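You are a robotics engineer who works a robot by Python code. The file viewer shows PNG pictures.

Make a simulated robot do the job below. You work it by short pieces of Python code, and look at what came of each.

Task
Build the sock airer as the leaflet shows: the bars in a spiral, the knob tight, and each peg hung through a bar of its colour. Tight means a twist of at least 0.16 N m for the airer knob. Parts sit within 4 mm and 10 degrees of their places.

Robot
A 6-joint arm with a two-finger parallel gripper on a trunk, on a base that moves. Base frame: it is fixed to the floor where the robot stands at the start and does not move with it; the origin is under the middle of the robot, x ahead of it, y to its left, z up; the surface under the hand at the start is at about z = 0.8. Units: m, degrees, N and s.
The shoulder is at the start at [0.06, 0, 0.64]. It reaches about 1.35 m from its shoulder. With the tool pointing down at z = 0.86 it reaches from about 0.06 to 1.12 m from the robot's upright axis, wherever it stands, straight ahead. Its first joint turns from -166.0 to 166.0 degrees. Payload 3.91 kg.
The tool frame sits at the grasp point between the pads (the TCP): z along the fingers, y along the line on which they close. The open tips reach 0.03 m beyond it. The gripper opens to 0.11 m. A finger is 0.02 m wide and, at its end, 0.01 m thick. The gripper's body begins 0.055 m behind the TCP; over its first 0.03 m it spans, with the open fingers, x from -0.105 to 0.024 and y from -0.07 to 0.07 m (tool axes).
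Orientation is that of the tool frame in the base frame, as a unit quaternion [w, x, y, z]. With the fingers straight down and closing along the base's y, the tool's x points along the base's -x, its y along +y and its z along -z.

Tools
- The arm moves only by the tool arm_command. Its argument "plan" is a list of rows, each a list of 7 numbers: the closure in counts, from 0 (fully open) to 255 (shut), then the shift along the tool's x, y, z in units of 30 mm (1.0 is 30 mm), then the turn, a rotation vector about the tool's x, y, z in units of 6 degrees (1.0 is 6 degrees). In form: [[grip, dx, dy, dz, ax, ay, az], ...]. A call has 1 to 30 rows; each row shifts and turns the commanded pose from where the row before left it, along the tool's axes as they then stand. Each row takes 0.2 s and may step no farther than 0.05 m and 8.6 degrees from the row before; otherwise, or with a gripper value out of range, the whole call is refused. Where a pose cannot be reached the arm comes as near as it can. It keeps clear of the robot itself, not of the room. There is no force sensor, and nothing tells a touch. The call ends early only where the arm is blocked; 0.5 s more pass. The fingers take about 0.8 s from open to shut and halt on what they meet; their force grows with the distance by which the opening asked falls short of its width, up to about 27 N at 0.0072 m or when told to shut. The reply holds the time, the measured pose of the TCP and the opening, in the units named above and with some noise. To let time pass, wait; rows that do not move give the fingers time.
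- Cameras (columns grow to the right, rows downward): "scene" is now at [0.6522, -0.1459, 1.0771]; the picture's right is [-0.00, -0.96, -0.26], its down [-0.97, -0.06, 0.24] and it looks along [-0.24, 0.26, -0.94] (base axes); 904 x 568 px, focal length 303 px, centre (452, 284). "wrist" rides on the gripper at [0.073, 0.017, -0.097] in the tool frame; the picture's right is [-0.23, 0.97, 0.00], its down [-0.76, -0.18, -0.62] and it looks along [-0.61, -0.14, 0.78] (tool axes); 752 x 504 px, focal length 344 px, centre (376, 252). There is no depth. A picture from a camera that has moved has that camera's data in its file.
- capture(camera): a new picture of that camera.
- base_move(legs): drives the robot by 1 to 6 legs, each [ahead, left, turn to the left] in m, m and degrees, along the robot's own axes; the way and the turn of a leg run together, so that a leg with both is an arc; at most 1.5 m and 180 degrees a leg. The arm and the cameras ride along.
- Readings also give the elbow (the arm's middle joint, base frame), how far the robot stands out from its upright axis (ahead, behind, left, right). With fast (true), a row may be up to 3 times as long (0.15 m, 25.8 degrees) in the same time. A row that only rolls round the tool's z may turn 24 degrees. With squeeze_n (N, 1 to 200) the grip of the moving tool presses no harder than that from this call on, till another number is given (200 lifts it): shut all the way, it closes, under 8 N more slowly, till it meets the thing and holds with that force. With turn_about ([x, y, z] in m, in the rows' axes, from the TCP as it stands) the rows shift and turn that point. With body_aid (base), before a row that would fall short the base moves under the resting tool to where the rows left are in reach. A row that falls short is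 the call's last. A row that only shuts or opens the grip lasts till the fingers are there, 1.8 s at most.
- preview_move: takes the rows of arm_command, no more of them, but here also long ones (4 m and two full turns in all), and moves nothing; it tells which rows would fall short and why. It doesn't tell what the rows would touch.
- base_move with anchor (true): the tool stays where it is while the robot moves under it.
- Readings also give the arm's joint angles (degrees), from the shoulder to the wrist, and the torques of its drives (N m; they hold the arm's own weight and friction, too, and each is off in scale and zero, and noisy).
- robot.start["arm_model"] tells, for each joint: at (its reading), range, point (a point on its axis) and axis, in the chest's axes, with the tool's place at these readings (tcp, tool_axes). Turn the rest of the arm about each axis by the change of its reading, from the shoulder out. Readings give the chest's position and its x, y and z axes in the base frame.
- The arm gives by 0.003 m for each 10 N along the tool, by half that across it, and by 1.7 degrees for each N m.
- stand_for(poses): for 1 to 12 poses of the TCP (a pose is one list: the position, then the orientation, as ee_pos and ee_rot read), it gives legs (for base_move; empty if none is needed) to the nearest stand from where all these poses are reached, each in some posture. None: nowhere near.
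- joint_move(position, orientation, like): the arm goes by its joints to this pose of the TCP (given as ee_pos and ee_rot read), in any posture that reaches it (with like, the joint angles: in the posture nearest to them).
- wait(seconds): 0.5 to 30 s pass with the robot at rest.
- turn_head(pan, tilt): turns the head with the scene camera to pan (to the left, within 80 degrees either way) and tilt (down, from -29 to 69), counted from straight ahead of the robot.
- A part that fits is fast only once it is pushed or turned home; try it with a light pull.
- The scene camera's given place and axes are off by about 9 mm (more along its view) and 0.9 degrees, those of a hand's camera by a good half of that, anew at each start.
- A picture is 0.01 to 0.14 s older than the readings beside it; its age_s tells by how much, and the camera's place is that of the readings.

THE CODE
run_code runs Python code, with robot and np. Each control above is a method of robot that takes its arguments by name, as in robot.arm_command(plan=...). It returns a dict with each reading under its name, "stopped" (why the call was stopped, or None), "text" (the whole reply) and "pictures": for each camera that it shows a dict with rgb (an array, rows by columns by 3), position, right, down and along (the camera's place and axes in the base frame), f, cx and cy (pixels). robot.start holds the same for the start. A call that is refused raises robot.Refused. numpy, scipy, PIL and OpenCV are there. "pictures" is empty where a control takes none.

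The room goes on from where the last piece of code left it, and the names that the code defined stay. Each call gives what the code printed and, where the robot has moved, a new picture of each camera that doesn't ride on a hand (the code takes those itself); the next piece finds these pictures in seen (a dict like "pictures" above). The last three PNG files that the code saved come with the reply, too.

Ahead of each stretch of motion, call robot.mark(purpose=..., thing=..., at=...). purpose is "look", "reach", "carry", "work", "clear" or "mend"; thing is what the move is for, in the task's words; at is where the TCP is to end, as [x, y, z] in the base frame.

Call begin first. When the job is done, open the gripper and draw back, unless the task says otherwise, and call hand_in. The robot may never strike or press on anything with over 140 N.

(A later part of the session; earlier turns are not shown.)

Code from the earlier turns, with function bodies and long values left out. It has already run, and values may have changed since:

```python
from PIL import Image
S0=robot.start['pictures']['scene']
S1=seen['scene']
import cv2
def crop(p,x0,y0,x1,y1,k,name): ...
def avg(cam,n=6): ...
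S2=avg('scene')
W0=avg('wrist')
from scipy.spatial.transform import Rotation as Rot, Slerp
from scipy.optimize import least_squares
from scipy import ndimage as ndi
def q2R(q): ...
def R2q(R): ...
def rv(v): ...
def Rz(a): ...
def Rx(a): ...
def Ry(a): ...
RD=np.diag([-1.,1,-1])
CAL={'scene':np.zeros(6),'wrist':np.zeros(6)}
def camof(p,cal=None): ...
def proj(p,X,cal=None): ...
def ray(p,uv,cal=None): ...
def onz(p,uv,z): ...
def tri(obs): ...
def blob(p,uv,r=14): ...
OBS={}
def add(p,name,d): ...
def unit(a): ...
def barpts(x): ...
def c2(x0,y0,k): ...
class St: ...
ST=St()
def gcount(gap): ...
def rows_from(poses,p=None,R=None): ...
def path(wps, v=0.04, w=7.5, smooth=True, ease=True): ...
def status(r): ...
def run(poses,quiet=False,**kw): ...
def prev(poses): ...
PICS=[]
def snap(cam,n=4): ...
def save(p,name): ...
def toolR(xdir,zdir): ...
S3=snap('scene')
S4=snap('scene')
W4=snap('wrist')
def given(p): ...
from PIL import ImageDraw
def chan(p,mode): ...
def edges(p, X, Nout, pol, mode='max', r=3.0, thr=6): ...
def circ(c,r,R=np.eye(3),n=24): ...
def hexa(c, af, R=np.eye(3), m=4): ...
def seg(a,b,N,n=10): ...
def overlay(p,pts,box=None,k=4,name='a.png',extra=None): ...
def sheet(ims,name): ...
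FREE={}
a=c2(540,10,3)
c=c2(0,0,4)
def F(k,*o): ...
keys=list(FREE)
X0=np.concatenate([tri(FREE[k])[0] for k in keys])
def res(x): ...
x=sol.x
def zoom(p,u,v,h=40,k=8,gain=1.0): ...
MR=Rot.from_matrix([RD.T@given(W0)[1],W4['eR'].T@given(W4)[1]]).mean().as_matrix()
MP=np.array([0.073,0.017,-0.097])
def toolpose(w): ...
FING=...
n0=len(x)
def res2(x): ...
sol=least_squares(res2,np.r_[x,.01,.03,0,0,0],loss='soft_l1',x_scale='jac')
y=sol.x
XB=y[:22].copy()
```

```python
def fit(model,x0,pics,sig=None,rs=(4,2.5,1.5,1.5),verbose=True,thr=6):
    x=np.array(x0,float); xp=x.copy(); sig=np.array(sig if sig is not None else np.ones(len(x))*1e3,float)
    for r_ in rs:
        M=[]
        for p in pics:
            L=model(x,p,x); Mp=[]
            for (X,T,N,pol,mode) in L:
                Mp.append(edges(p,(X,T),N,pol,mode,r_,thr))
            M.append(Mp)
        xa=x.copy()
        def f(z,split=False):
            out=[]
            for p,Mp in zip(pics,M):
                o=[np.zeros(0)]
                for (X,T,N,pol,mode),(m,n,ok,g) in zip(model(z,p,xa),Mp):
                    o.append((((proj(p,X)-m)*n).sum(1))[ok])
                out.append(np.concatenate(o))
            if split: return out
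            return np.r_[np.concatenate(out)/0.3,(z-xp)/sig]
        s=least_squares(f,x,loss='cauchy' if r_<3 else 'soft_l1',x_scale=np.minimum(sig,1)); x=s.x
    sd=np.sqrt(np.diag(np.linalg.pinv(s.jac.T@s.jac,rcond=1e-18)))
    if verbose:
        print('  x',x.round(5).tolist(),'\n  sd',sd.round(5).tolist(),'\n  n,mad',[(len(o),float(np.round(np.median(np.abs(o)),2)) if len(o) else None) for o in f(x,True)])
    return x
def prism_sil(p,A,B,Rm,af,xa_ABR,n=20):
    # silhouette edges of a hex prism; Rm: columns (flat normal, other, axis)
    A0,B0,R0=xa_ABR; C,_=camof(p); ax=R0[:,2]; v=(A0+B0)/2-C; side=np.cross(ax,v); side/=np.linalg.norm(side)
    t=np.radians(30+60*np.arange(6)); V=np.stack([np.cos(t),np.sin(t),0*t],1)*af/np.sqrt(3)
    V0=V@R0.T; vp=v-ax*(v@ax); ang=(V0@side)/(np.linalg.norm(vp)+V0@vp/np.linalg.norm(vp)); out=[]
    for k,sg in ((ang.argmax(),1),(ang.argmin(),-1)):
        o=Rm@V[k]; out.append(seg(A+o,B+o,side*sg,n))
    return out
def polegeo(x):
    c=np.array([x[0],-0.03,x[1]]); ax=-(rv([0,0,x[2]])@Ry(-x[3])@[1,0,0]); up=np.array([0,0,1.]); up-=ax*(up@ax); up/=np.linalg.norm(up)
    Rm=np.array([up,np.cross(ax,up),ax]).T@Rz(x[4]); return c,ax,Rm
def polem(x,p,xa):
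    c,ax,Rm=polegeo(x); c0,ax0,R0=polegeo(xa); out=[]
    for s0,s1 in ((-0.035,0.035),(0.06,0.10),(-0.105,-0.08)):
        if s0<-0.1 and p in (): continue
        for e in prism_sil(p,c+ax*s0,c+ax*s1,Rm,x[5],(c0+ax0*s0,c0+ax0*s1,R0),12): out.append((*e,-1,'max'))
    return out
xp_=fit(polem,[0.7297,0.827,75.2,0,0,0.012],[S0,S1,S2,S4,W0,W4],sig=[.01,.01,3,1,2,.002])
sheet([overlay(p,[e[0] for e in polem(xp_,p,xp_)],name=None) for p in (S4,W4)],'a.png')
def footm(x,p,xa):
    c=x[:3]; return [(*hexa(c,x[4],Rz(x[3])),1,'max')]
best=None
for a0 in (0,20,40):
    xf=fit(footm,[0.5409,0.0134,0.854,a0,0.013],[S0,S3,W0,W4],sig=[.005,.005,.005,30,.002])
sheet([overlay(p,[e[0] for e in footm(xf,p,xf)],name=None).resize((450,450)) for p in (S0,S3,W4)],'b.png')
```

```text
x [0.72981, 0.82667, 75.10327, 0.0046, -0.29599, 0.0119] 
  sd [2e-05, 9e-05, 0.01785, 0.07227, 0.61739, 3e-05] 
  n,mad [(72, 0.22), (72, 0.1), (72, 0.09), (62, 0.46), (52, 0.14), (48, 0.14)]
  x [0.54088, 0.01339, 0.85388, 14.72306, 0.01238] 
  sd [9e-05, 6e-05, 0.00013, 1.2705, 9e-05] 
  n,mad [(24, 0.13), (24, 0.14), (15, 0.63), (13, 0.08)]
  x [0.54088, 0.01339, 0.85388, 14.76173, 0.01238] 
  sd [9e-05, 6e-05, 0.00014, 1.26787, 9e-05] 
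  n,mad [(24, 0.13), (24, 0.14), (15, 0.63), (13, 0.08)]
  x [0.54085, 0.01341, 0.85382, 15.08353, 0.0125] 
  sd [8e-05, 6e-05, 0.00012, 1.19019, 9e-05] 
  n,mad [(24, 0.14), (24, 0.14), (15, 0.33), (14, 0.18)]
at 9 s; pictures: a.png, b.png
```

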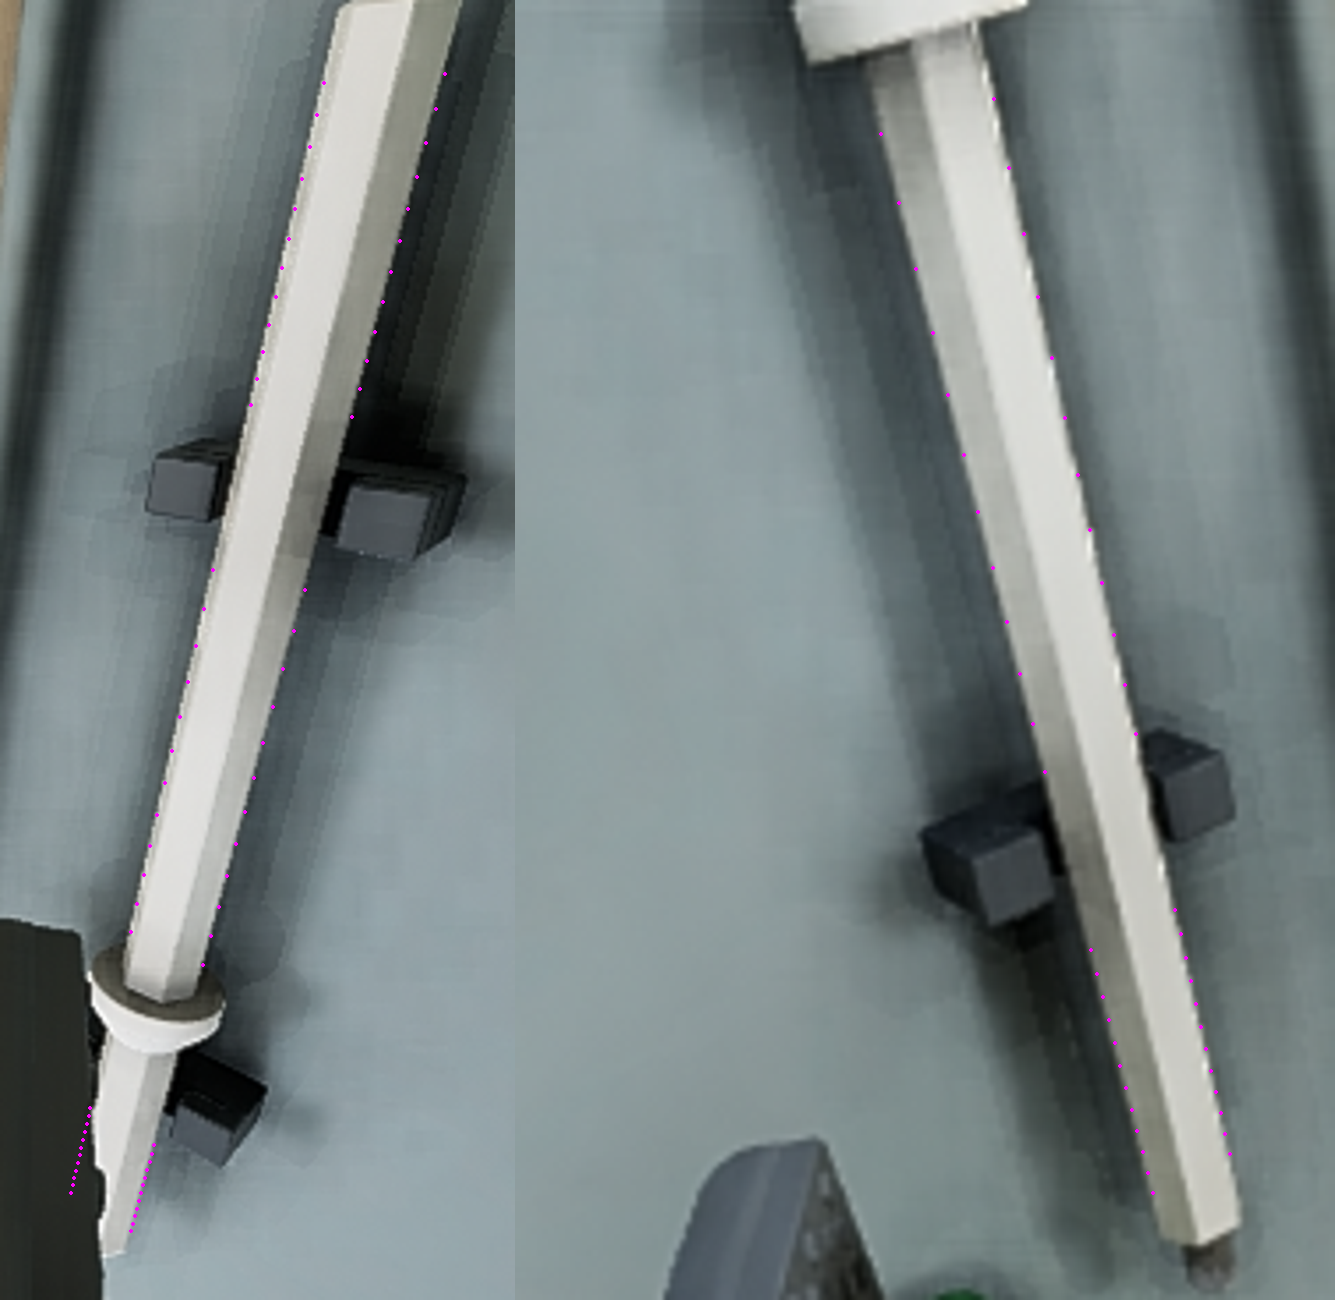

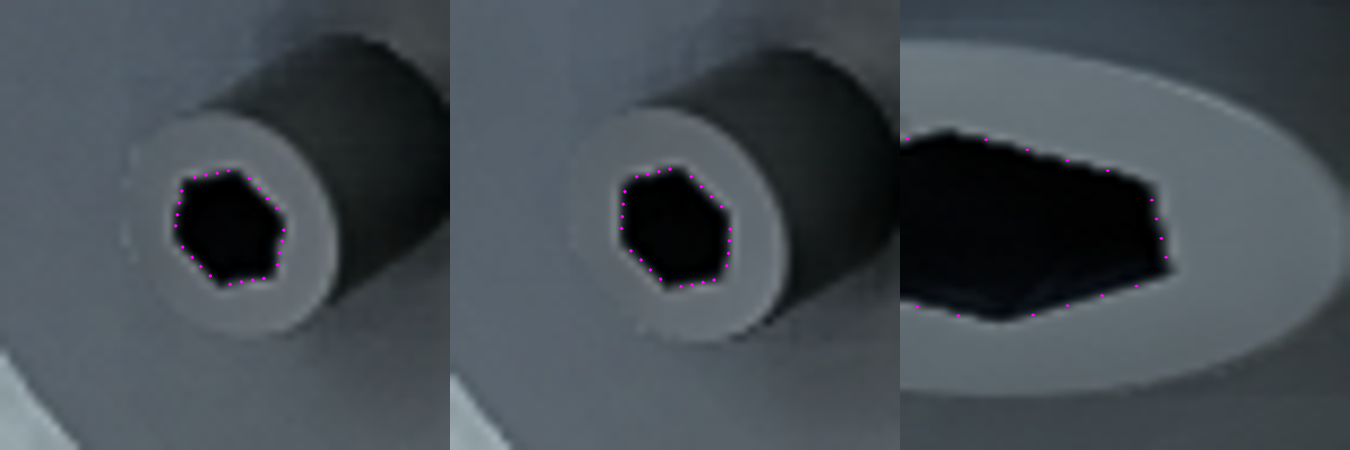

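```python
FOOT=xf.copy()
c,ax,Rm=polegeo(xp_)
def along_line(p,uv,c,ax):
    C,d=ray(p,uv); s=np.linalg.lstsq(np.array([ax,-d]).T,C-c,rcond=None)[0]; return s[0]
a=c2(270,50,5); b=c2(290,280,5); w=c2(120,0,3)
print('stud',along_line(S0,a(1420,442),c,ax),along_line(S1,b(1288,430),c,ax),along_line(W0,w(912,643),c,ax))
print('hextop',along_line(S0,a(1340,428),c,ax),along_line(S1,b(1212,413),c,ax),along_line(W0,w(947,645),c,ax))
print('collar',along_line(S0,a(455,240),c,ax),along_line(S1,b(428,212),c,ax))
print('bottom',along_line(S0,a(95,165),c+[0,0,.006],ax),along_line(W0,w(1545,664),c+[0,0,.006],ax))
print('cradle',(np.array([.718,-.075,.826])-c)@ax)
sheet([zoom(S4,652,210,h=25,k=12,gain=2.5),zoom(W4,348,155,h=25,k=12,gain=2.5),zoom(S0,459,140,h=25,k=12,gain=2.5)],'a.png')
sheet([zoom(S0,295,84,h=20,k=14),zoom(W0,632,221,h=20,k=14),zoom(S4,655,52,h=30,k=10)],'b.png')
```

```text
stud 0.12013008026641334 0.1201009309349905 0.12068233677661777
hextop 0.10825219858325681 0.10809963277878723 0.10768269201306829
collar -0.043636572016238086 -0.04341953218229567
bottom -0.11198607321126933 -0.11305829765100178
cradle 0.04652477481170169
at 9 s; pictures: a.png, b.png
```

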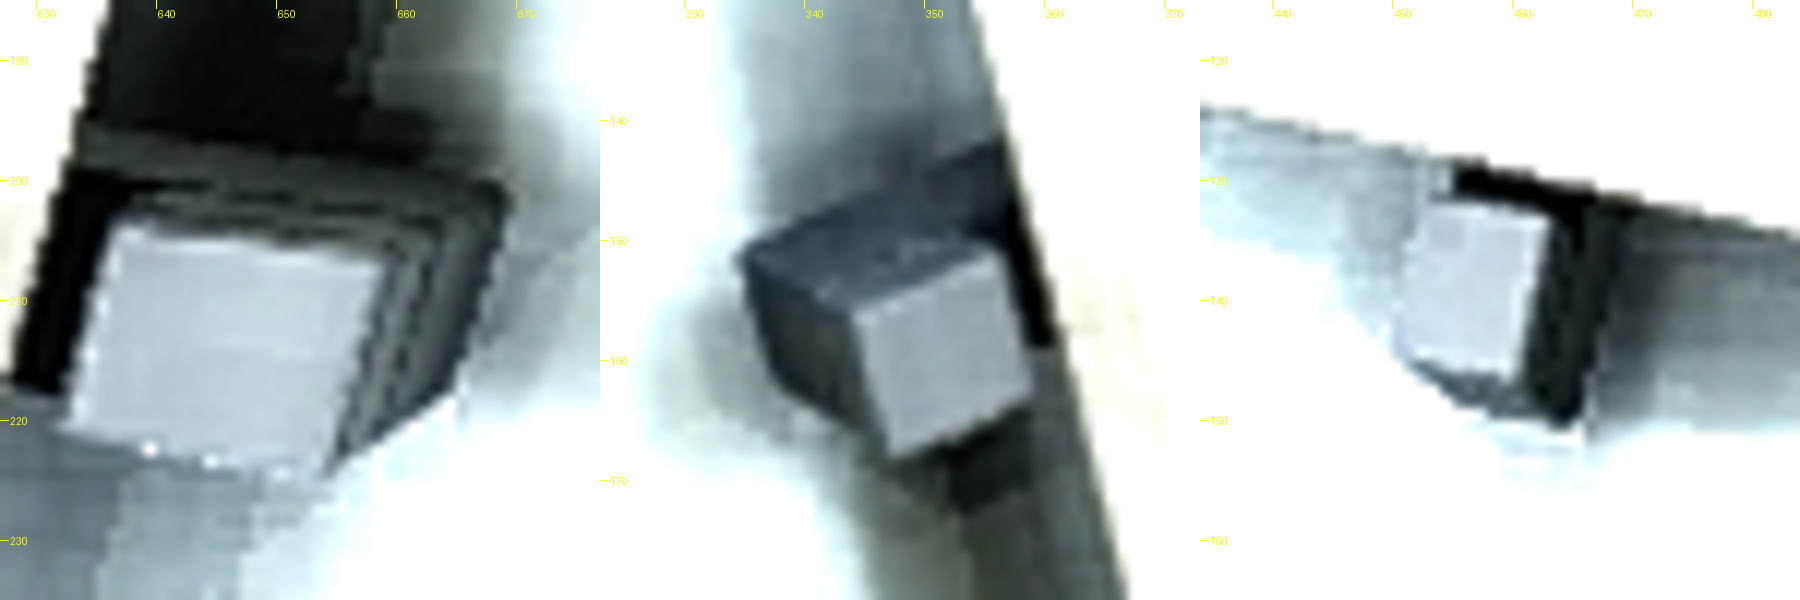

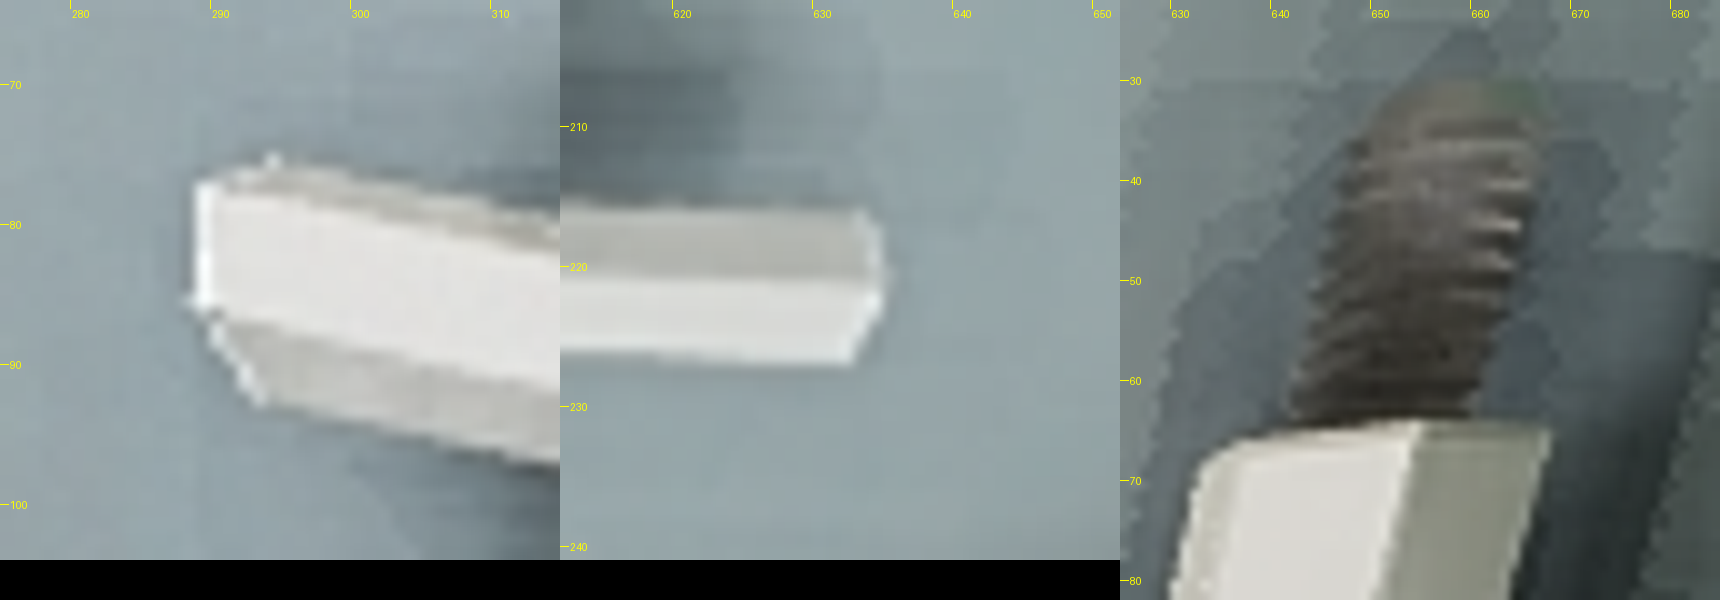

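```python
print(tri([(S4,np.array([669.2,200.5])),(W4,np.array([338,162.5])),(S0,np.array([465.3,150.5]))]))
print(tri([(S4,np.array([664.5,217.5])),(W4,np.array([334.6,151.2]))]))
def sync(w=None):
    w=w or robot.capture(camera='wrist')['pictures']['wrist']
    p,R=toolpose(w); print('sync shift mm',((p-ST.p)*1000).round(1),'deg',np.degrees(Rot.from_matrix(R@ST.R.T).as_rotvec()).round(2))
    ST.p,ST.R=p,R
def true(w=None,show=True):
    w=w or robot.capture(camera='wrist')['pictures']['wrist']
    p,R=toolpose(w)
    if show: print('true',p,'off mm',((p-ST.p)*1000).round(2),'deg',np.degrees(Rot.from_matrix(R@ST.R.T).as_rotvec()).round(2))
    return p,R
sync(W4)
u=unit(75.1); nrm=unit(-14.9)
Rg=toolR(u,nrm*0.5+np.array([0,0,-0.866]))
G=c+ax*0.027; Gt=G-Rg[:,2]*0.0225
print(G,Gt)
ps=path([(Gt-Rg[:,2]*0.04,Rg,gcount(0.028),0.03),(Gt,Rg,gcount(0.027),0.015)])
print(len(ps)); prev(ps)
```

```text
(array([ 0.6978, -0.0747,  0.8097]), [np.float64(0.8), np.float64(0.3), np.float64(0.1)])
(array([ 0.7001, -0.066 ,  0.8093]), [np.float64(0.1), np.float64(0.1)])
sync shift mm [ 2.2 -0.8  1.7] deg [-0.28 -0.18  0.2 ]
[ 0.7229 -0.0561  0.8267] [ 0.712  -0.0532  0.8462]
7
every row is in reach
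at 9 s; pictures: scene
```

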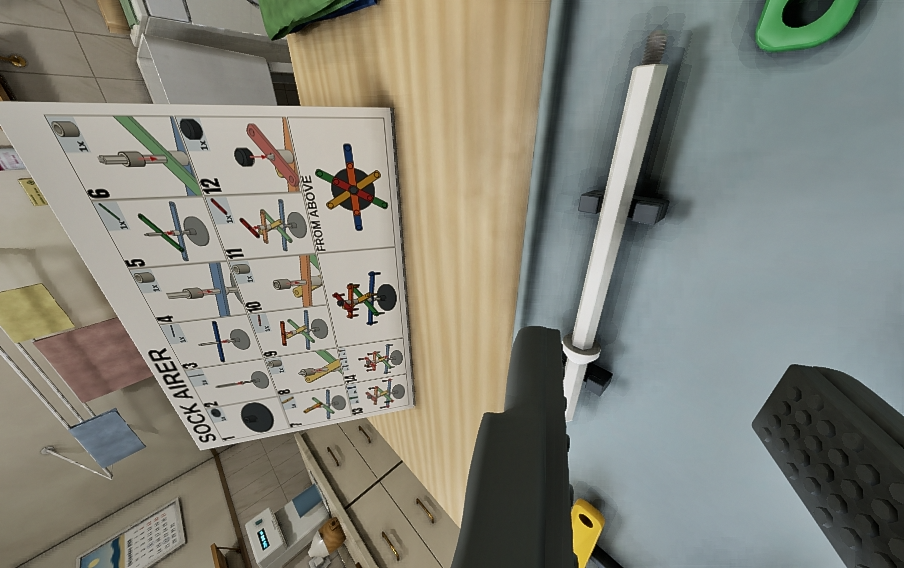

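```python
Gt=G-Rg[:,2]*0.0235
robot.mark(purpose='reach',thing='pole',at=list(Gt))
r=run(path([(Gt-Rg[:,2]*0.05,Rg,gcount(0.024),0.03),(Gt-Rg[:,2]*0.018,Rg,gcount(0.021),0.02)]))
S5=snap('scene'); W5=snap('wrist'); true(W5)
x5=fit(polem,xp_,[S5,W5],sig=[.01,.01,3,1,1,.0002])
sheet([overlay(p,[e[0] for e in polem(xp_,p,xp_)],box=(0,0,p['rgb'].shape[1],p['rgb'].shape[0]),k=1.2,name=None) for p in (S5,W5)],'a.png')
```

```text
t 10.4 pos [ 0.7018 -0.0503  0.8624] err mm [-1.   0.5 -0.2] err deg [ 0.41  0.11 -0.05] gap 0.0205 stop None
   q [2.6, -2.0, 0.0, 117.3, -9.9, 35.6, 108.9] tau [-1.7, -11.69, -0.43, -13.36, -0.39, -0.98, 0.11]
true [ 0.7004 -0.0498  0.8633] off mm [-2.45  0.99  0.64] deg [ 0.25  0.01 -0.14]
  x [0.73153, 0.81927, 75.23463, 0.69526, -7.86546, 0.01329] 
  sd [7e-05, 0.00018, 0.03995, 0.19332, 1.40298, 0.00014] 
  n,mad [(33, 0.09), (37, 0.1)]
at 10 s; pictures: scene, a.png
```

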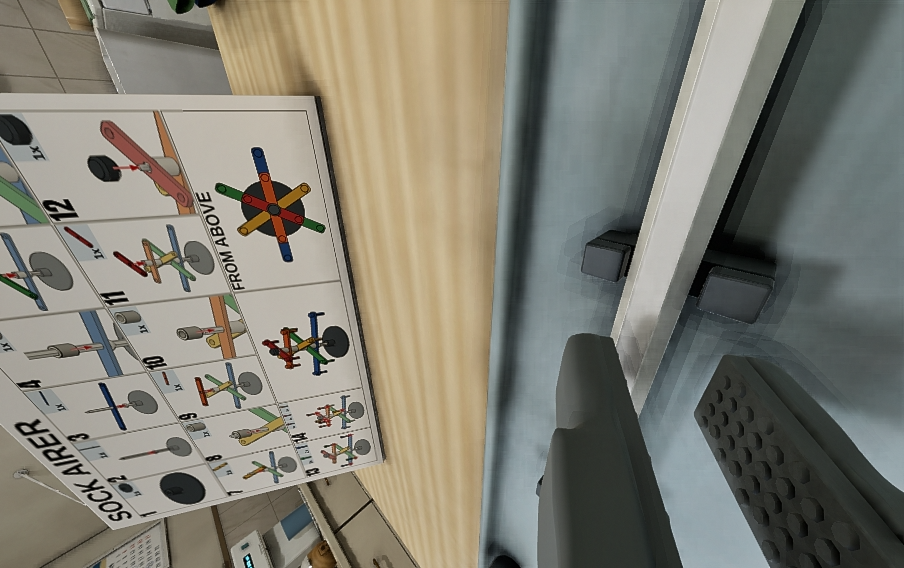

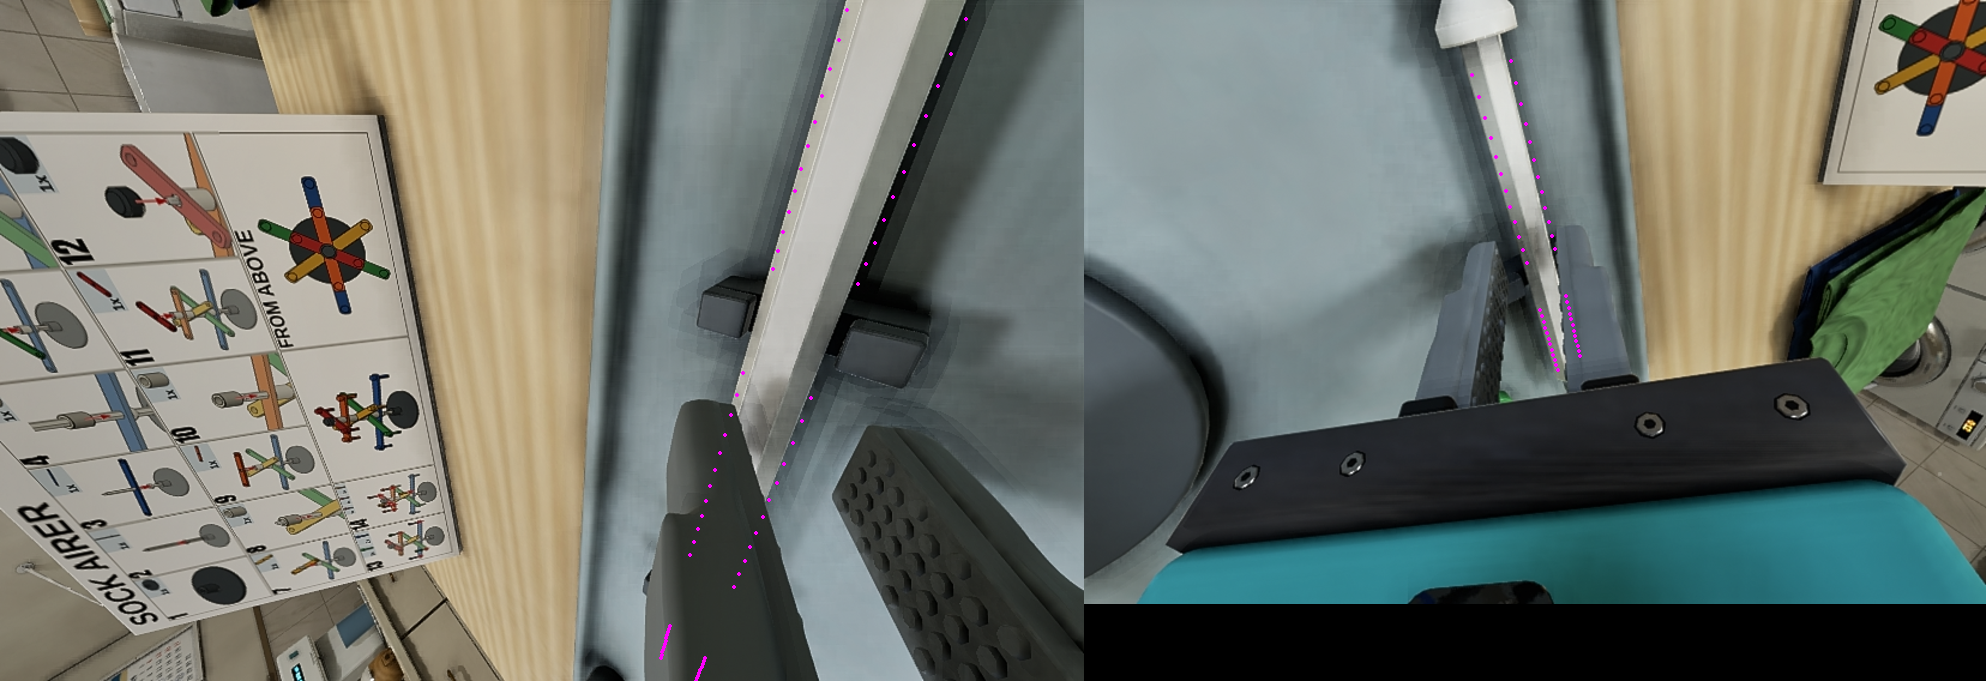

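```python
for s_,w_ in ((S3,W0),(S4,W4),(S5,W5)):
    Cs,Rs=given(s_); Cw,Rw=given(w_)
    print(Rw.T@(Cs-Cw), np.degrees(Rot.from_matrix(Rw.T@Rs).as_rotvec()))
o,T=toolpose(W5); gap=.0205
fc=np.array([o+T@[.0002+sx*.0095,sy*(gap/2+.0007),.0302] for sx in(1,-1) for sy in (1,-1)])
sheet([overlay(S5,[fc],box=(540,300,800,460),k=4,name=None),overlay(W5,[fc],box=(300,160,440,260),k=6,name=None)],'a.png')
print(r['text'])
sheet([zoom(S5,605,258,h=40,k=7,gain=2),zoom(S5,735,290,h=50,k=6,gain=2),zoom(W5,328,25,h=50,k=6)],'b.png')
```

```text
[0.039  0.0573 0.1302] [ 24.0503 -93.6411 137.9991]
[0.0384 0.0569 0.1302] [ 23.9733 -93.5286 137.9657]
[0.0399 0.057  0.1312] [ 23.972  -93.7208 137.8616]
time_s: 10.4
ee_pos: [0.7018, -0.0503, 0.8624]
ee_rot: [0.202, 0.767, 0.588, 0.159]
finger_gap: 0.0205
joint angles: [2.6, -2.0, 0.0, 117.3, -9.9, 35.6, 108.9]
joint torques: [-1.7, -11.69, -0.43, -13.36, -0.39, -0.98, 0.11]
elbow: [0.0826, -0.0021, 1.2326]
joints allow a turn about the tool's z of: [60.0, -280.0]
robot x, y, heading: [0.0012, 0.0036, -0.1]
stands out: [0.735, 0.305, 0.305, 0.305]
chest position: [0.0621, 0.0011, 0.6391]
chest axes: [[1.0, 0.0, -0.0028], [0.0, 1.0, 0.0001], [0.0028, -0.0001, 1.0]]
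head pan, tilt: [15.3, 28.0]
at 10 s; pictures: a.png, b.png
```

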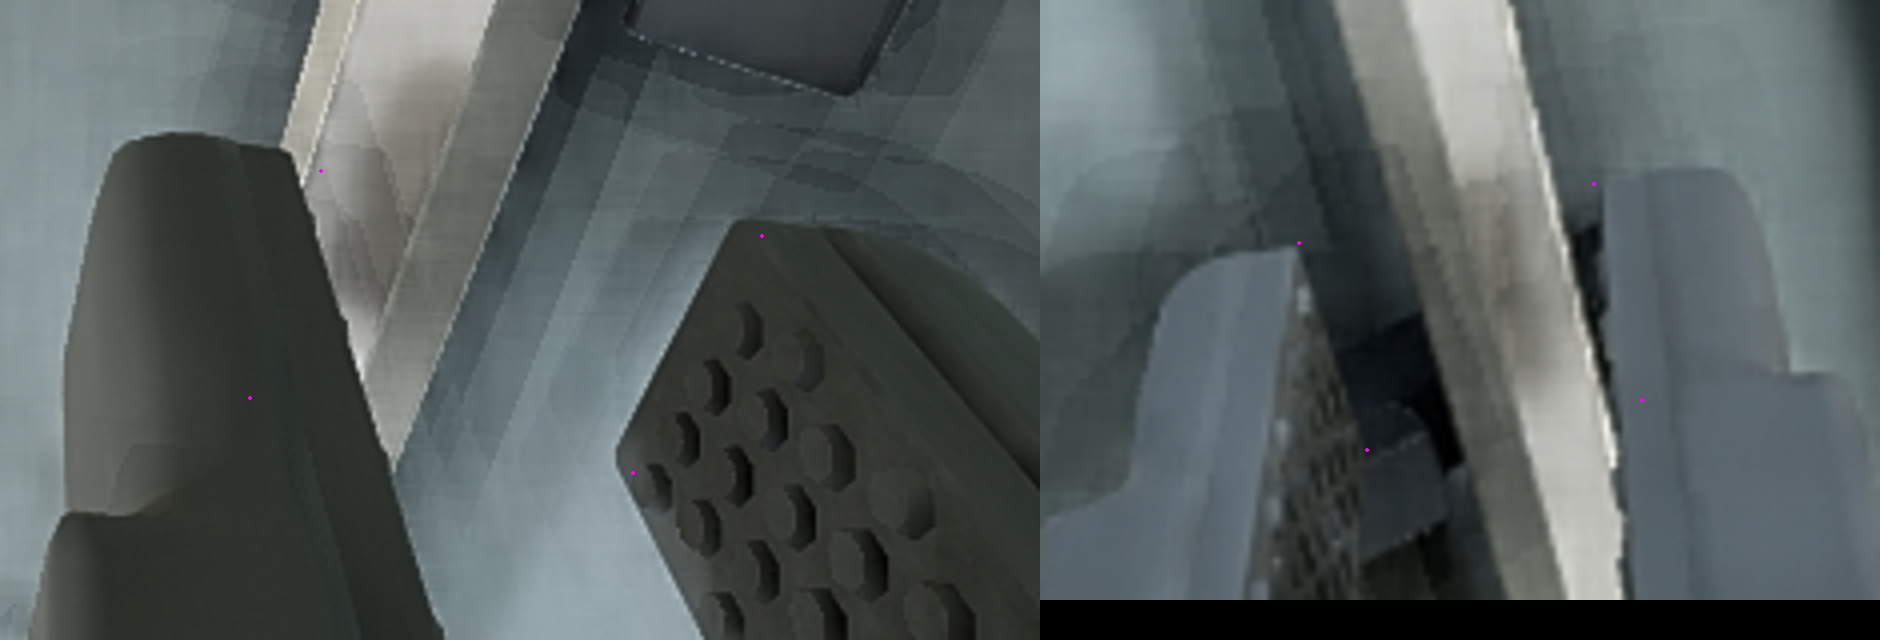

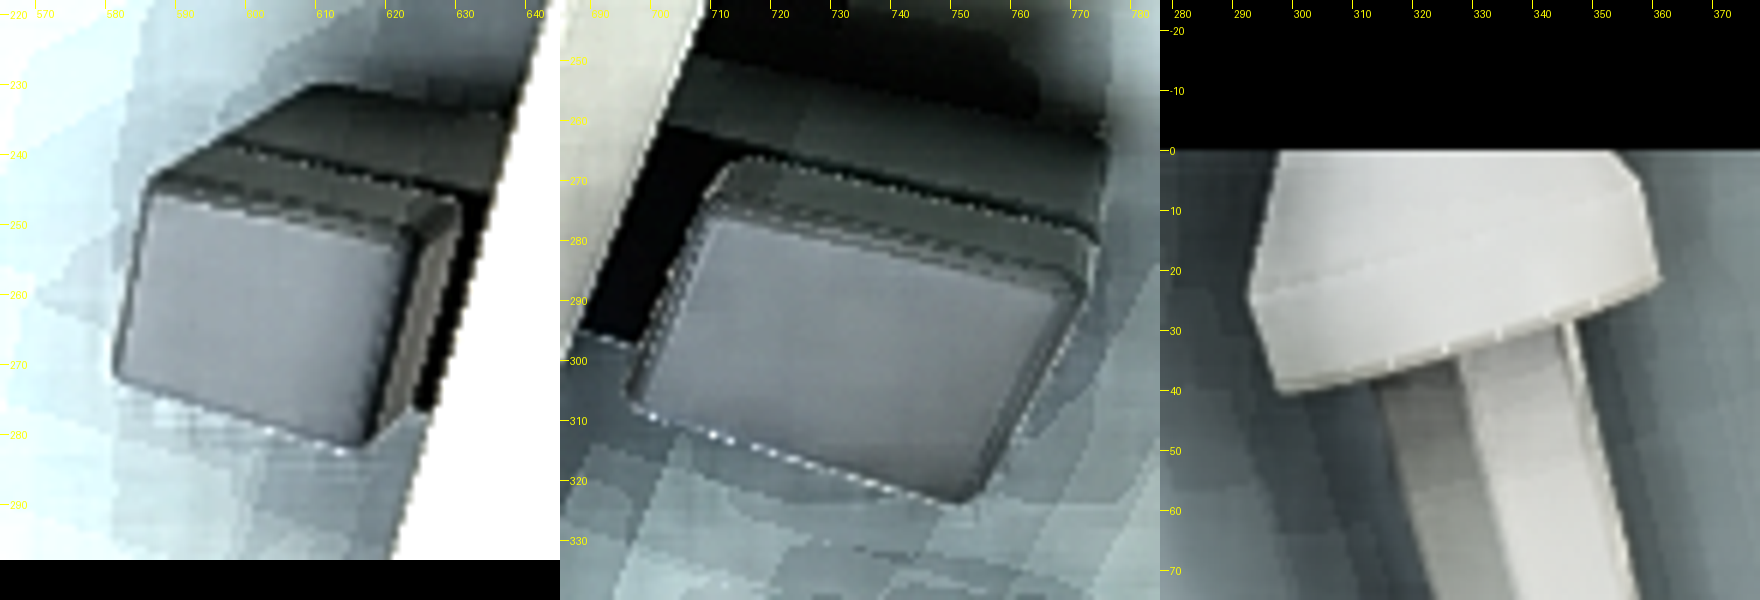

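```python
def gray(p): return cv2.cvtColor(p['rgb'],cv2.COLOR_RGB2GRAY)
sift=cv2.SIFT_create()
def sm(pa,pb,ma):
    ka,da=sift.detectAndCompute(cv2.resize(gray(pa),None,fx=2,fy=2,interpolation=cv2.INTER_CUBIC),None); kb,db=sift.detectAndCompute(cv2.resize(gray(pb),None,fx=2,fy=2,interpolation=cv2.INTER_CUBIC),None)
    m=[a for a,b in cv2.BFMatcher().knnMatch(da,db,k=2) if a.distance<.75*b.distance]
    A=np.array([ka[i.queryIdx].pt for i in m])/2+.25; B=np.array([kb[i.trainIdx].pt for i in m])/2+.25
    k=ma(A); A,B=A[k],B[k]; H,inl=cv2.findHomography(A,B,cv2.RANSAC,1.5); return A[inl[:,0]>0],B[inl[:,0]>0]
A,B=sm(S4,S5,lambda A:(A[:,0]<400)&(A[:,1]>110)&(A[:,1]<430))
XL=np.array([tri([(S4,a),(S5,b)])[0] for a,b in zip(A,B)]); m_=XL.mean(0); nL=np.linalg.svd(XL-m_)[2][2]; nL*=-np.sign(nL[0])
print(len(A),m_,nL,np.std((XL-m_)@nL))
ex=np.cross([0,0,1],nL); ex/=np.linalg.norm(ex); ey=np.cross(nL,ex)
o_=m_-ex*((m_-np.array([1.0297,0.2066,.81]))@ex)-ey*((m_[2]-0.80)/ey[2])
gx,gy=np.meshgrid(np.arange(-20,860)*.0005,np.arange(640,0,-1)*.0005)
GP=o_+gx[...,None]*ex+gy[...,None]*ey
def rect(p):
    uv=proj(p,GP).astype(np.float32); C,R=camof(p); uv[((GP-C)@R[:,2])<0.01]=-100
    return cv2.remap(p['rgb'],uv[...,0]-.5,uv[...,1]-.5,cv2.INTER_CUBIC),uv
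LP=[S4,S5,S2,S1,W4,W5]; RE=[rect(p) for p in LP]
Image.fromarray(np.vstack([np.hstack([RE[i][0] for i in (0,1)]),np.hstack([RE[i][0] for i in (2,5)])])).save('a.png')
```

```text
571 [ 1.0461 -0.0023  0.9217] [-0.8363  0.2285  0.4984] 0.00081761873082009
at 10 s; pictures: a.png
```

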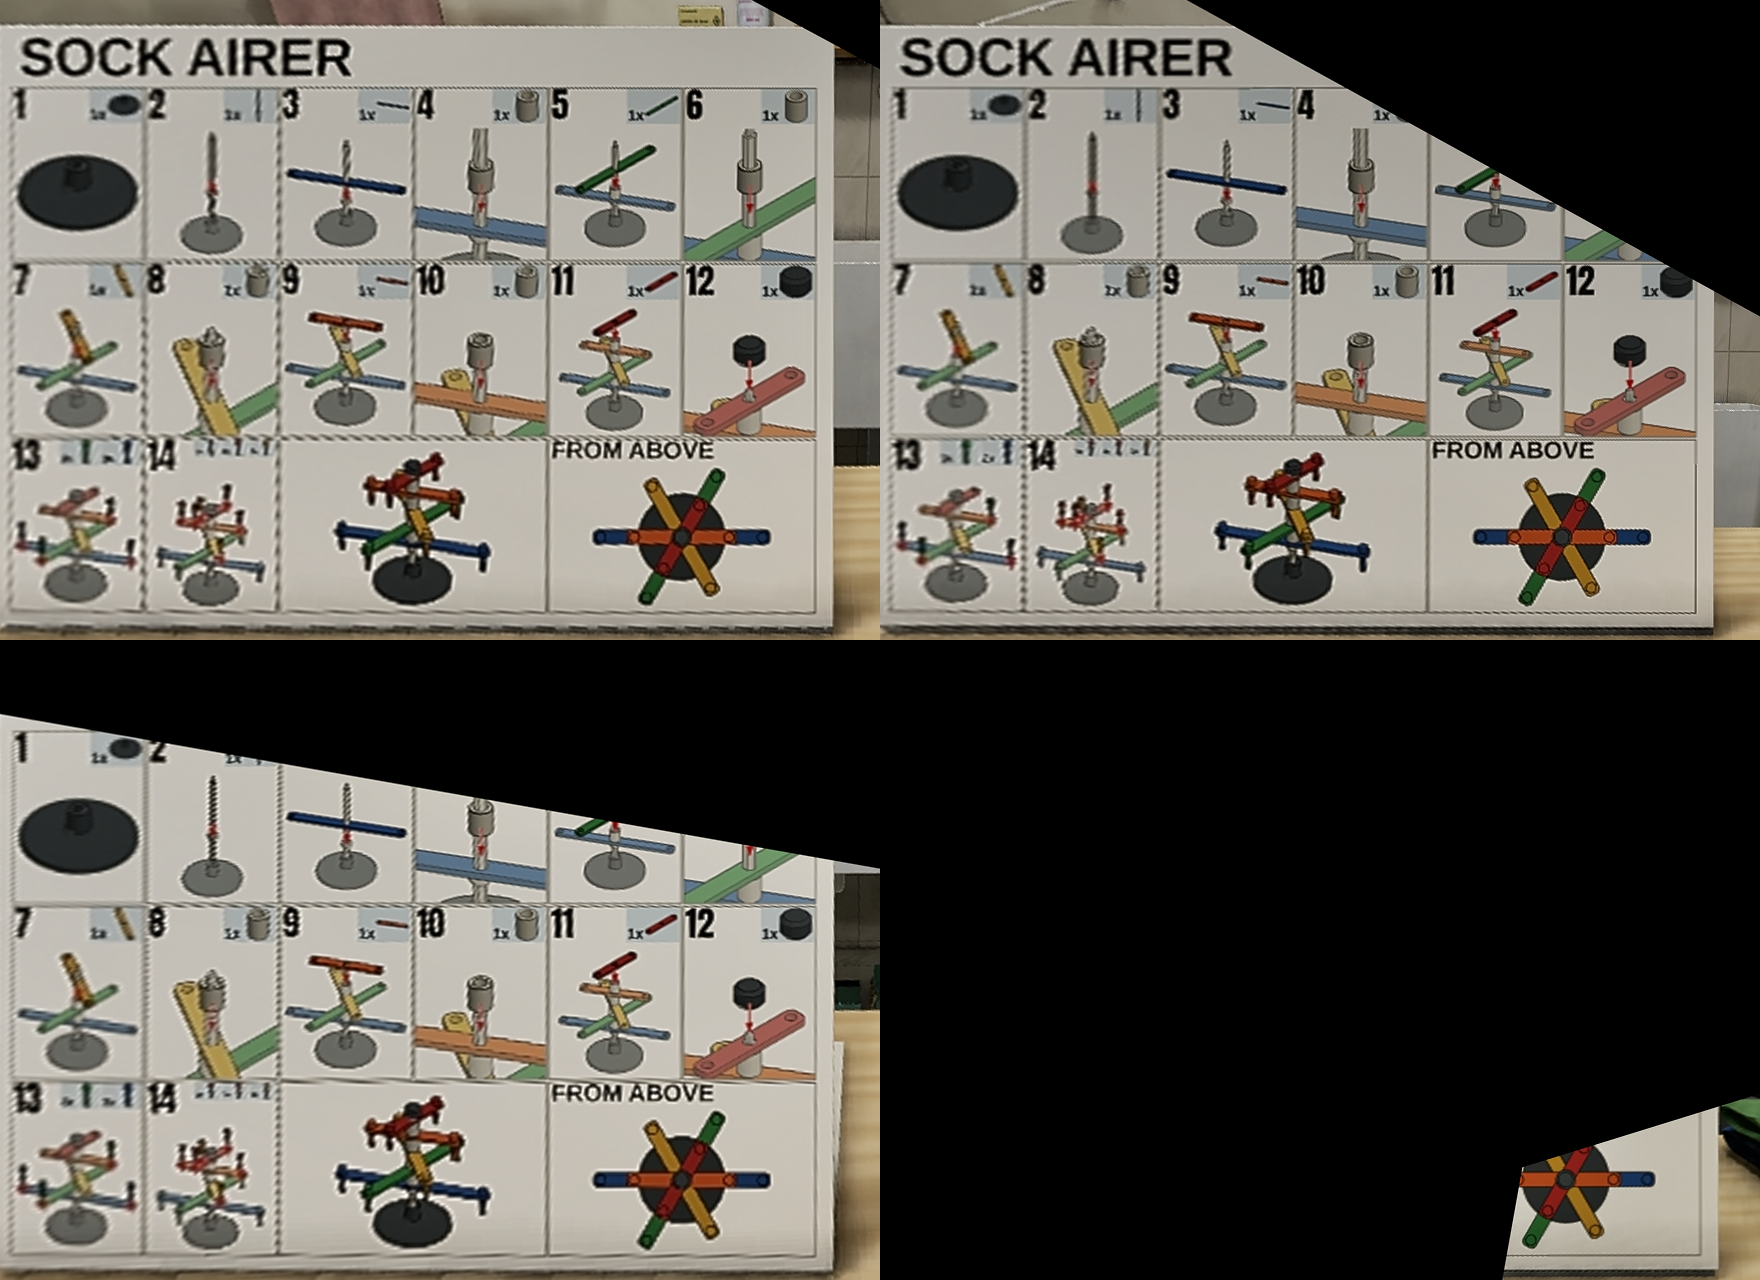

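```python
G_=[cv2.GaussianBlur(cv2.cvtColor(a,cv2.COLOR_RGB2GRAY).astype(np.float32),(0,0),1.2) for a,uv in RE]
def valid(i,y0,y1,x0,x1):
    uv=RE[i][1][y0:y1,x0:x1]; H,W=LP[i]['rgb'].shape[:2]
    return uv.size>0 and uv[...,0].min()>1 and uv[...,0].max()<W-1 and uv[...,1].min()>1 and uv[...,1].max()<H-1
cent=[(78,190),(212,232),(345,228),(614,228),(78,400),(345,400),(480,350),(614,345),(749,352),(790,380),(78,575),(212,580),(412,570),(410,480),(480,548),(655,490),(717,482),(682,537),(768,537),(710,585),(648,592),(604,537),(790,280),(700,280),(430,280),(160,280),(600,450),(690,450),(60,55),(200,55),(320,55),(790,105),(560,105)]
LO=[]
for (cx_,cy_) in cent:
    h=18; o=[]
    tpl=G_[0][cy_-h:cy_+h+1,cx_-h:cx_+h+1]
    for i,p in enumerate(LP):
        s=9
        if not valid(i,cy_-h-s,cy_+h+s+1,cx_-h-s,cx_+h+s+1): continue
        m=cv2.matchTemplate(G_[i][cy_-h-s:cy_+h+s+1,cx_-h-s:cx_+h+s+1],tpl,cv2.TM_CCOEFF_NORMED); yy,xx=np.unravel_index(m.argmax(),m.shape)
        if m.max()<.9 or not(0<yy<2*s and 0<xx<2*s): continue
        f=lambda a,b,c_:0.5*(a-c_)/(a-2*b+c_)
        dx=xx-s+f(*m[yy,xx-1:xx+2]); dy=yy-s+f(*m[yy-1:yy+2,xx])
        X=GP[cy_,cx_]+ex*dx*.0005-ey*dy*.0005; o.append((p,proj(p,X)))
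    if len(o)>1: LO.append((np.array([gx[cy_,cx_],gy[cy_,cx_]]),o))
print([len(o) for _,o in LO])
F('cr_near',(S5,(735,295))); F('cr_far',(S5,(601.5,262)))
del FREE['knobleaf']
FING+= [(W5,W5,.0205,1,-1,(343.0,200.8)),(W5,W5,.0205,1,1,(393.8,189.3)),(S5,W5,.0205,-1,1,(613.2,338.0)),(S5,W5,.0205,-1,-1,(723.6,354.0)),(S5,W5,.0205,1,-1,(693.7,413.8))]
def H_(p,R): M=np.eye(4); M[:3,:3]=R; M[:3,3]=p; return M
def D_(v): return H_(v[:3],rv(v[3:]))
T0=H_(S0['ee'],RD)
for p in (S0,S1,S2,S3,W0): p['stop']=0; p['Mn']=np.linalg.inv(T0)@H_(*given(p))
for p,k in ((S4,1),(W4,1),(S5,2),(W5,2)): p['stop']=k; p['Mn']=(S3 if p['cam']=='scene' else W0)['Mn']
STOPS=[T0,H_(S4['ee'],S4['eR']),H_(S5['ee'],S5['eR'])]
ALL=[S0,S1,S2,S3,W0,S4,W4,S5,W5]
camof_old=camof
def camof(p,cal=None):
    T=p['T']; return T[:3,3],T[:3,:3]
keys=list(FREE)
def setT(z):
    for p in ALL:
        A=STOPS[p['stop']]@D_(z['st'][p['stop']])
        p['tool']=A
        p['M']=(D_(z['ds'])@p['Mn']@D_(z['cs'])) if p['cam']=='scene' else D_(z['dw'])@p['Mn']@D_(z['cw'])
        p['T']=A@p['M']
for p in ALL: p['T']=H_(*camof_old(p))
Z=dict(st=np.zeros((3,6)),ds=np.zeros(6),dw=np.zeros(6),cs=CAL['scene'].copy(),cw=CAL['wrist'].copy(),bars=XB.copy(),free=np.array([tri(FREE[k])[0] for k in keys]),leaf=np.array([l for l,_ in LO]),lp=np.zeros(3),fing=np.array([.0095,.0302,.0007]),gap=np.zeros(3),pole=xp_.copy())
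def pack(Z): return np.concatenate([v.ravel() for v in Z.values()])
def unpack(x,Z):
    o={};i=0
    for k,v in Z.items(): o[k]=x[i:i+v.size].reshape(v.shape); i+=v.size
    return o
PE=[]
def pole_edges(z,r_):
    global PE; PE=[]
    for p in (S0,S1,S2,S4,W0,W4,S5,W5):
        PE.append((p,[edges(p,(X,T),N,pol,mode,r_*(2 if p is S5 else 1),12) for X,T,N,pol,mode in polem(z['pole'],p,z['pole'])],z['pole'].copy()))
def resZ(x,parts=False):
    z=unpack(x,Z); setT(z); R={}
    P=barpts(z['bars'])
    R['bars']=np.concatenate([(proj(p,P[k])-uv)/0.2 for k,o in OBS.items() for p,uv in o])
    R['free']=np.concatenate([(proj(p,z['free'][i])-uv)/(0.6 if p is not S5 else 1.5) for i,k in enumerate(keys) for p,uv in FREE[k]])
    l=z['leaf']; XL=o_+l[:,:1]*ex+l[:,1:]*ey+nL*(z['lp'][0]+z['lp'][1]*l[:,:1]+z['lp'][2]*l[:,1:])
    R['leaf']=np.concatenate([(proj(p,XL[i])-uv)/0.2 for i,(_,o) in enumerate(LO) for p,uv in o])
    w,zt,e=z['fing']; rr=[]
    for p,wp,gap,sx,sy,uv in FING:
        A=p['tool']; rr.append((proj(p,A[:3,3]+A[:3,:3]@[sx*w,sy*((gap+z['gap'][p['stop']])/2+e),zt])-uv)/(0.7 if p['cam']=='wrist' else 1.2))
    R['fing']=np.concatenate(rr)
    R['pole']=np.concatenate([np.zeros(0)]+[(((proj(p,L[0])-m)*n).sum(1))[ok]/0.8 for p,Mp,xa in PE for L,(m,n,ok,g) in zip(polem(z['pole'],p,xa),Mp)])
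    sp=np.array([.001]*3+[.12]*3)
    R['prior']=np.r_[(z['st']/sp).ravel(),z['ds']/(sp*1.7),z['dw']/(sp*1.7),z['cs']/[.005,.005,.008,.6,.6,.6],z['cw']/[.003,.003,.005,.35,.35,.35],(w-.01)/.001,(zt-.03)/.0005,(e-.0005)/.0005,z['gap']/.0003,z['pole'][3:5]/[.2,1]]
    return R if parts else np.concatenate(list(R.values()))
for it,r_ in enumerate((None,4,2)):
    if r_: pole_edges(Z,r_)
    s=least_squares(resZ,pack(Z),loss='soft_l1',x_scale='jac',max_nfev=25); Z=unpack(s.x,Z); setT(Z)
    print({k:np.sqrt(np.mean(v**2)).round(2).item() for k,v in resZ(s.x,True).items() if len(v)})
sd=unpack(np.sqrt(np.diag(np.linalg.pinv(s.jac.T@s.jac,rcond=1e-16))),Z)
for k in ('st','ds','dw','cs','cw','bars','free','fing','gap','pole'): print(k,Z[k],'\n   sd',sd[k].ravel()[:6])
print(resZ(s.x,True)['fing'].round(1))
```

```text
[3, 3, 3, 3, 4, 3, 3, 3, 3, 3, 4, 4, 4, 4, 4, 4, 5, 5, 6, 6, 4, 4, 2, 3, 3, 3, 4, 4, 2, 2, 2]
{'bars': 2.0, 'free': 0.9, 'leaf': 0.84, 'fing': 2.48, 'prior': 0.9}
{'bars': 1.11, 'free': 0.73, 'leaf': 0.38, 'fing': 0.99, 'pole': 0.59, 'prior': 0.64}
{'bars': 1.12, 'free': 0.73, 'leaf': 0.37, 'fing': 0.99, 'pole': 0.29, 'prior': 0.64}
st [[-0.0006  0.0002 -0.0004  0.071  -0.0195 -0.008 ]
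 [ 0.0002 -0.0002  0.0009  0.0653  0.0264  0.0299]
 [-0.0006 -0.0004 -0.0008 -0.1114 -0.037  -0.0181]] 
   sd [0.0009 0.0008 0.0008 0.1155 0.1035 0.0784]
ds [ 0.0016  0.0002 -0.0013 -0.0655 -0.0976  0.0299] 
   sd [0.0007 0.0017 0.001  0.0947 0.2171 0.1248]
dw [ 0.001   0.0003  0.0001  0.0237  0.006  -0.0635] 
   sd [0.002  0.0015 0.0017 0.1825 0.1801 0.1942]
cs [-0.0059  0.0052 -0.0004  0.5356 -0.6164  0.3076] 
   sd [0.0017 0.0005 0.0005 0.245  0.0381 0.0122]
cw [ 0.0003 -0.0038 -0.0116  0.0773  0.0656 -0.2156] 
   sd [0.0016 0.002  0.002  0.1993 0.1948 0.217 ]
bars [ 0.8142  0.8256  0.6279 -0.2467 75.0724  0.1123  0.5726 -0.2555 74.2732  0.0762  0.6668  0.2972 75.0957  0.1307  0.7711  0.2724 75.0292  0.0944  0.5933
  0.3178 74.9685  0.0582] 
   sd [0.0012 0.0013 0.0008 0.001  0.15   0.0006]
free [[ 0.5383  0.0142  0.852 ]
 [ 0.6862 -0.2305  0.8352]
 [ 0.7036 -0.0718  0.8229]
 [ 0.7321 -0.079   0.8231]
 [ 0.7016 -0.1353  0.8249]] 
   sd [0.001  0.0009 0.0013 0.0009 0.0011 0.0014]
fing [0.0096 0.03   0.001 ] 
   sd [0.0001 0.0005 0.0002]
gap [ 0.0001 -0.      0.    ] 
   sd [0.0003 0.0002 0.0003]
pole [ 0.7298  0.8243 75.0453 -0.072   0.0268  0.0121] 
   sd [0.0009 0.0011 0.15   0.1305 0.7283 0.0001]
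[ 1.2 -0.7  0.7 -0.6 -1.1 -0.3  0.8 -0.5 -0.1 -0.2 -1.3  0.  -3.1  0.9 -2.7 -0.3 -0.2  0.1  1.   0.   0.2  0.4 -0.1 -0.3 -1.3  1.8 -0.5 -0.3  0.5  0.  -0.4
 -0.2]
at 10 s; pictures: none, as the robot has not moved
```

```python
MOUNT={'scene':S5['M'].copy(),'wrist':W5['M'].copy()}
print(MOUNT)
print(tri([(S4,np.array([669.2,200.5])),(W4,np.array([338,162.5])),(S0,np.array([465.3,150.5])),(S5,np.array([776,264]))]))
def snap(cam,n=3):
    rs=[robot.capture(camera=cam) for i in range(n)]
    ps=[q['pictures'][cam] for q in rs]
    p=dict(ps[-1]); p['rgb']=np.mean([q['rgb'].astype(float) for q in ps],0).round().astype(np.uint8)
    p['cam']=cam; p['ee']=np.array(ST.last['ee_pos']); p['eR']=q2R(ST.last['ee_rot']); p['cp']=ST.p.copy(); p['cR']=ST.R.copy()
    p['tool']=H_(p['ee'],p['eR']); p['M']=MOUNT[cam].copy(); p['T']=p['tool']@p['M']; p['gap']=ST.last['finger_gap']
    p['id']=len(PICS); PICS.append(p); return p
def both(): return snap('scene'),snap('wrist')
def settool(ps,A):
    for p in ps: p['tool']=A.copy(); p['T']=A@p['M']
def setST(A):
    print('ST shift mm',((A[:3,3]-ST.p)*1000).round(1),'deg',np.degrees(Rot.from_matrix(A[:3,:3]@ST.R.T).as_rotvec()).round(2))
    ST.p,ST.R=A[:3,3].copy(),A[:3,:3].copy()
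setST(S5['tool'])
xp_=Z['pole'].copy(); XB=Z['bars'].copy(); c,ax,Rm=polegeo(xp_)
print('cradle',(Z['free'][2:4].mean(0)-c)@ax)
u=-ax; nrm=unit(75.05-90); Rg=toolR(u,nrm*0.5+np.array([0,0,-0.866]))
G=c+ax*0.027; Gt=G-Rg[:,2]*0.0235
print('pole in tool now',ST.R.T@(G-ST.p))
r=run(path([(Gt,Rg,ST.g,0.009)]))
S6,W6=both()
x6=fit(polem,xp_,[S6,W6],sig=[.003,.003,1,1,1,.0001],rs=(6,4,2,2))
c6,ax6,_=polegeo(x6); print('pole in tool',S6['eR'].T@(c6+ax6*.027-S6['ee']),S6['eR'].T@ax6)
sheet([overlay(p,[e[0] for e in polem(x6,p,x6)],box=(0,0,p['rgb'].shape[1],p['rgb'].shape[0]),k=1.1,name=None) for p in (S6,W6)],'a.png')
```

```text
{'scene': array([[ 0.0102,  0.887 ,  0.4616, -0.0549],
       [-0.9624, -0.1166,  0.2453,  0.0321],
       [ 0.2715, -0.4467,  0.8525, -0.0366],
       [ 0.    ,  0.    ,  0.    ,  1.    ]]), 'wrist': array([[-0.2214, -0.7651, -0.6046,  0.0813],
       [ 0.9752, -0.1721, -0.1393,  0.0204],
       [ 0.0025, -0.6205,  0.7842, -0.104 ],
       [ 0.    ,  0.    ,  0.    ,  1.    ]])}
(array([ 0.6974, -0.075 ,  0.8074]), [np.float64(0.5), np.float64(0.6), np.float64(0.1), np.float64(1.3)])
ST shift mm [-1.9  0.   0.2] deg [ 0.34  0.01 -0.06]
cradle 0.04696036330951154
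pole in tool now [0.0003 0.0004 0.0446]
t 11.6 pos [ 0.7114 -0.0523  0.8444] err mm [-0.1  0.8 -0.3] err deg [0.07 0.15 0.04] gap 0.0205 stop None
   q [2.7, -0.3, 0.0, 117.5, -11.0, 33.9, 109.8] tau [0.31, -13.11, 0.25, -12.92, -0.3, -0.95, 0.07]
  x [0.72961, 0.82427, 75.11335, 0.27353, 0.31424, 0.01208] 
  sd [3e-05, 0.0001, 0.01852, 0.10178, 0.70901, 3e-05] 
  n,mad [(27, 0.05), (35, 0.08)]
pole in tool [-0.0008  0.0002  0.0235] [-1.     -0.0024  0.0039]
at 12 s; pictures: scene, a.png
```

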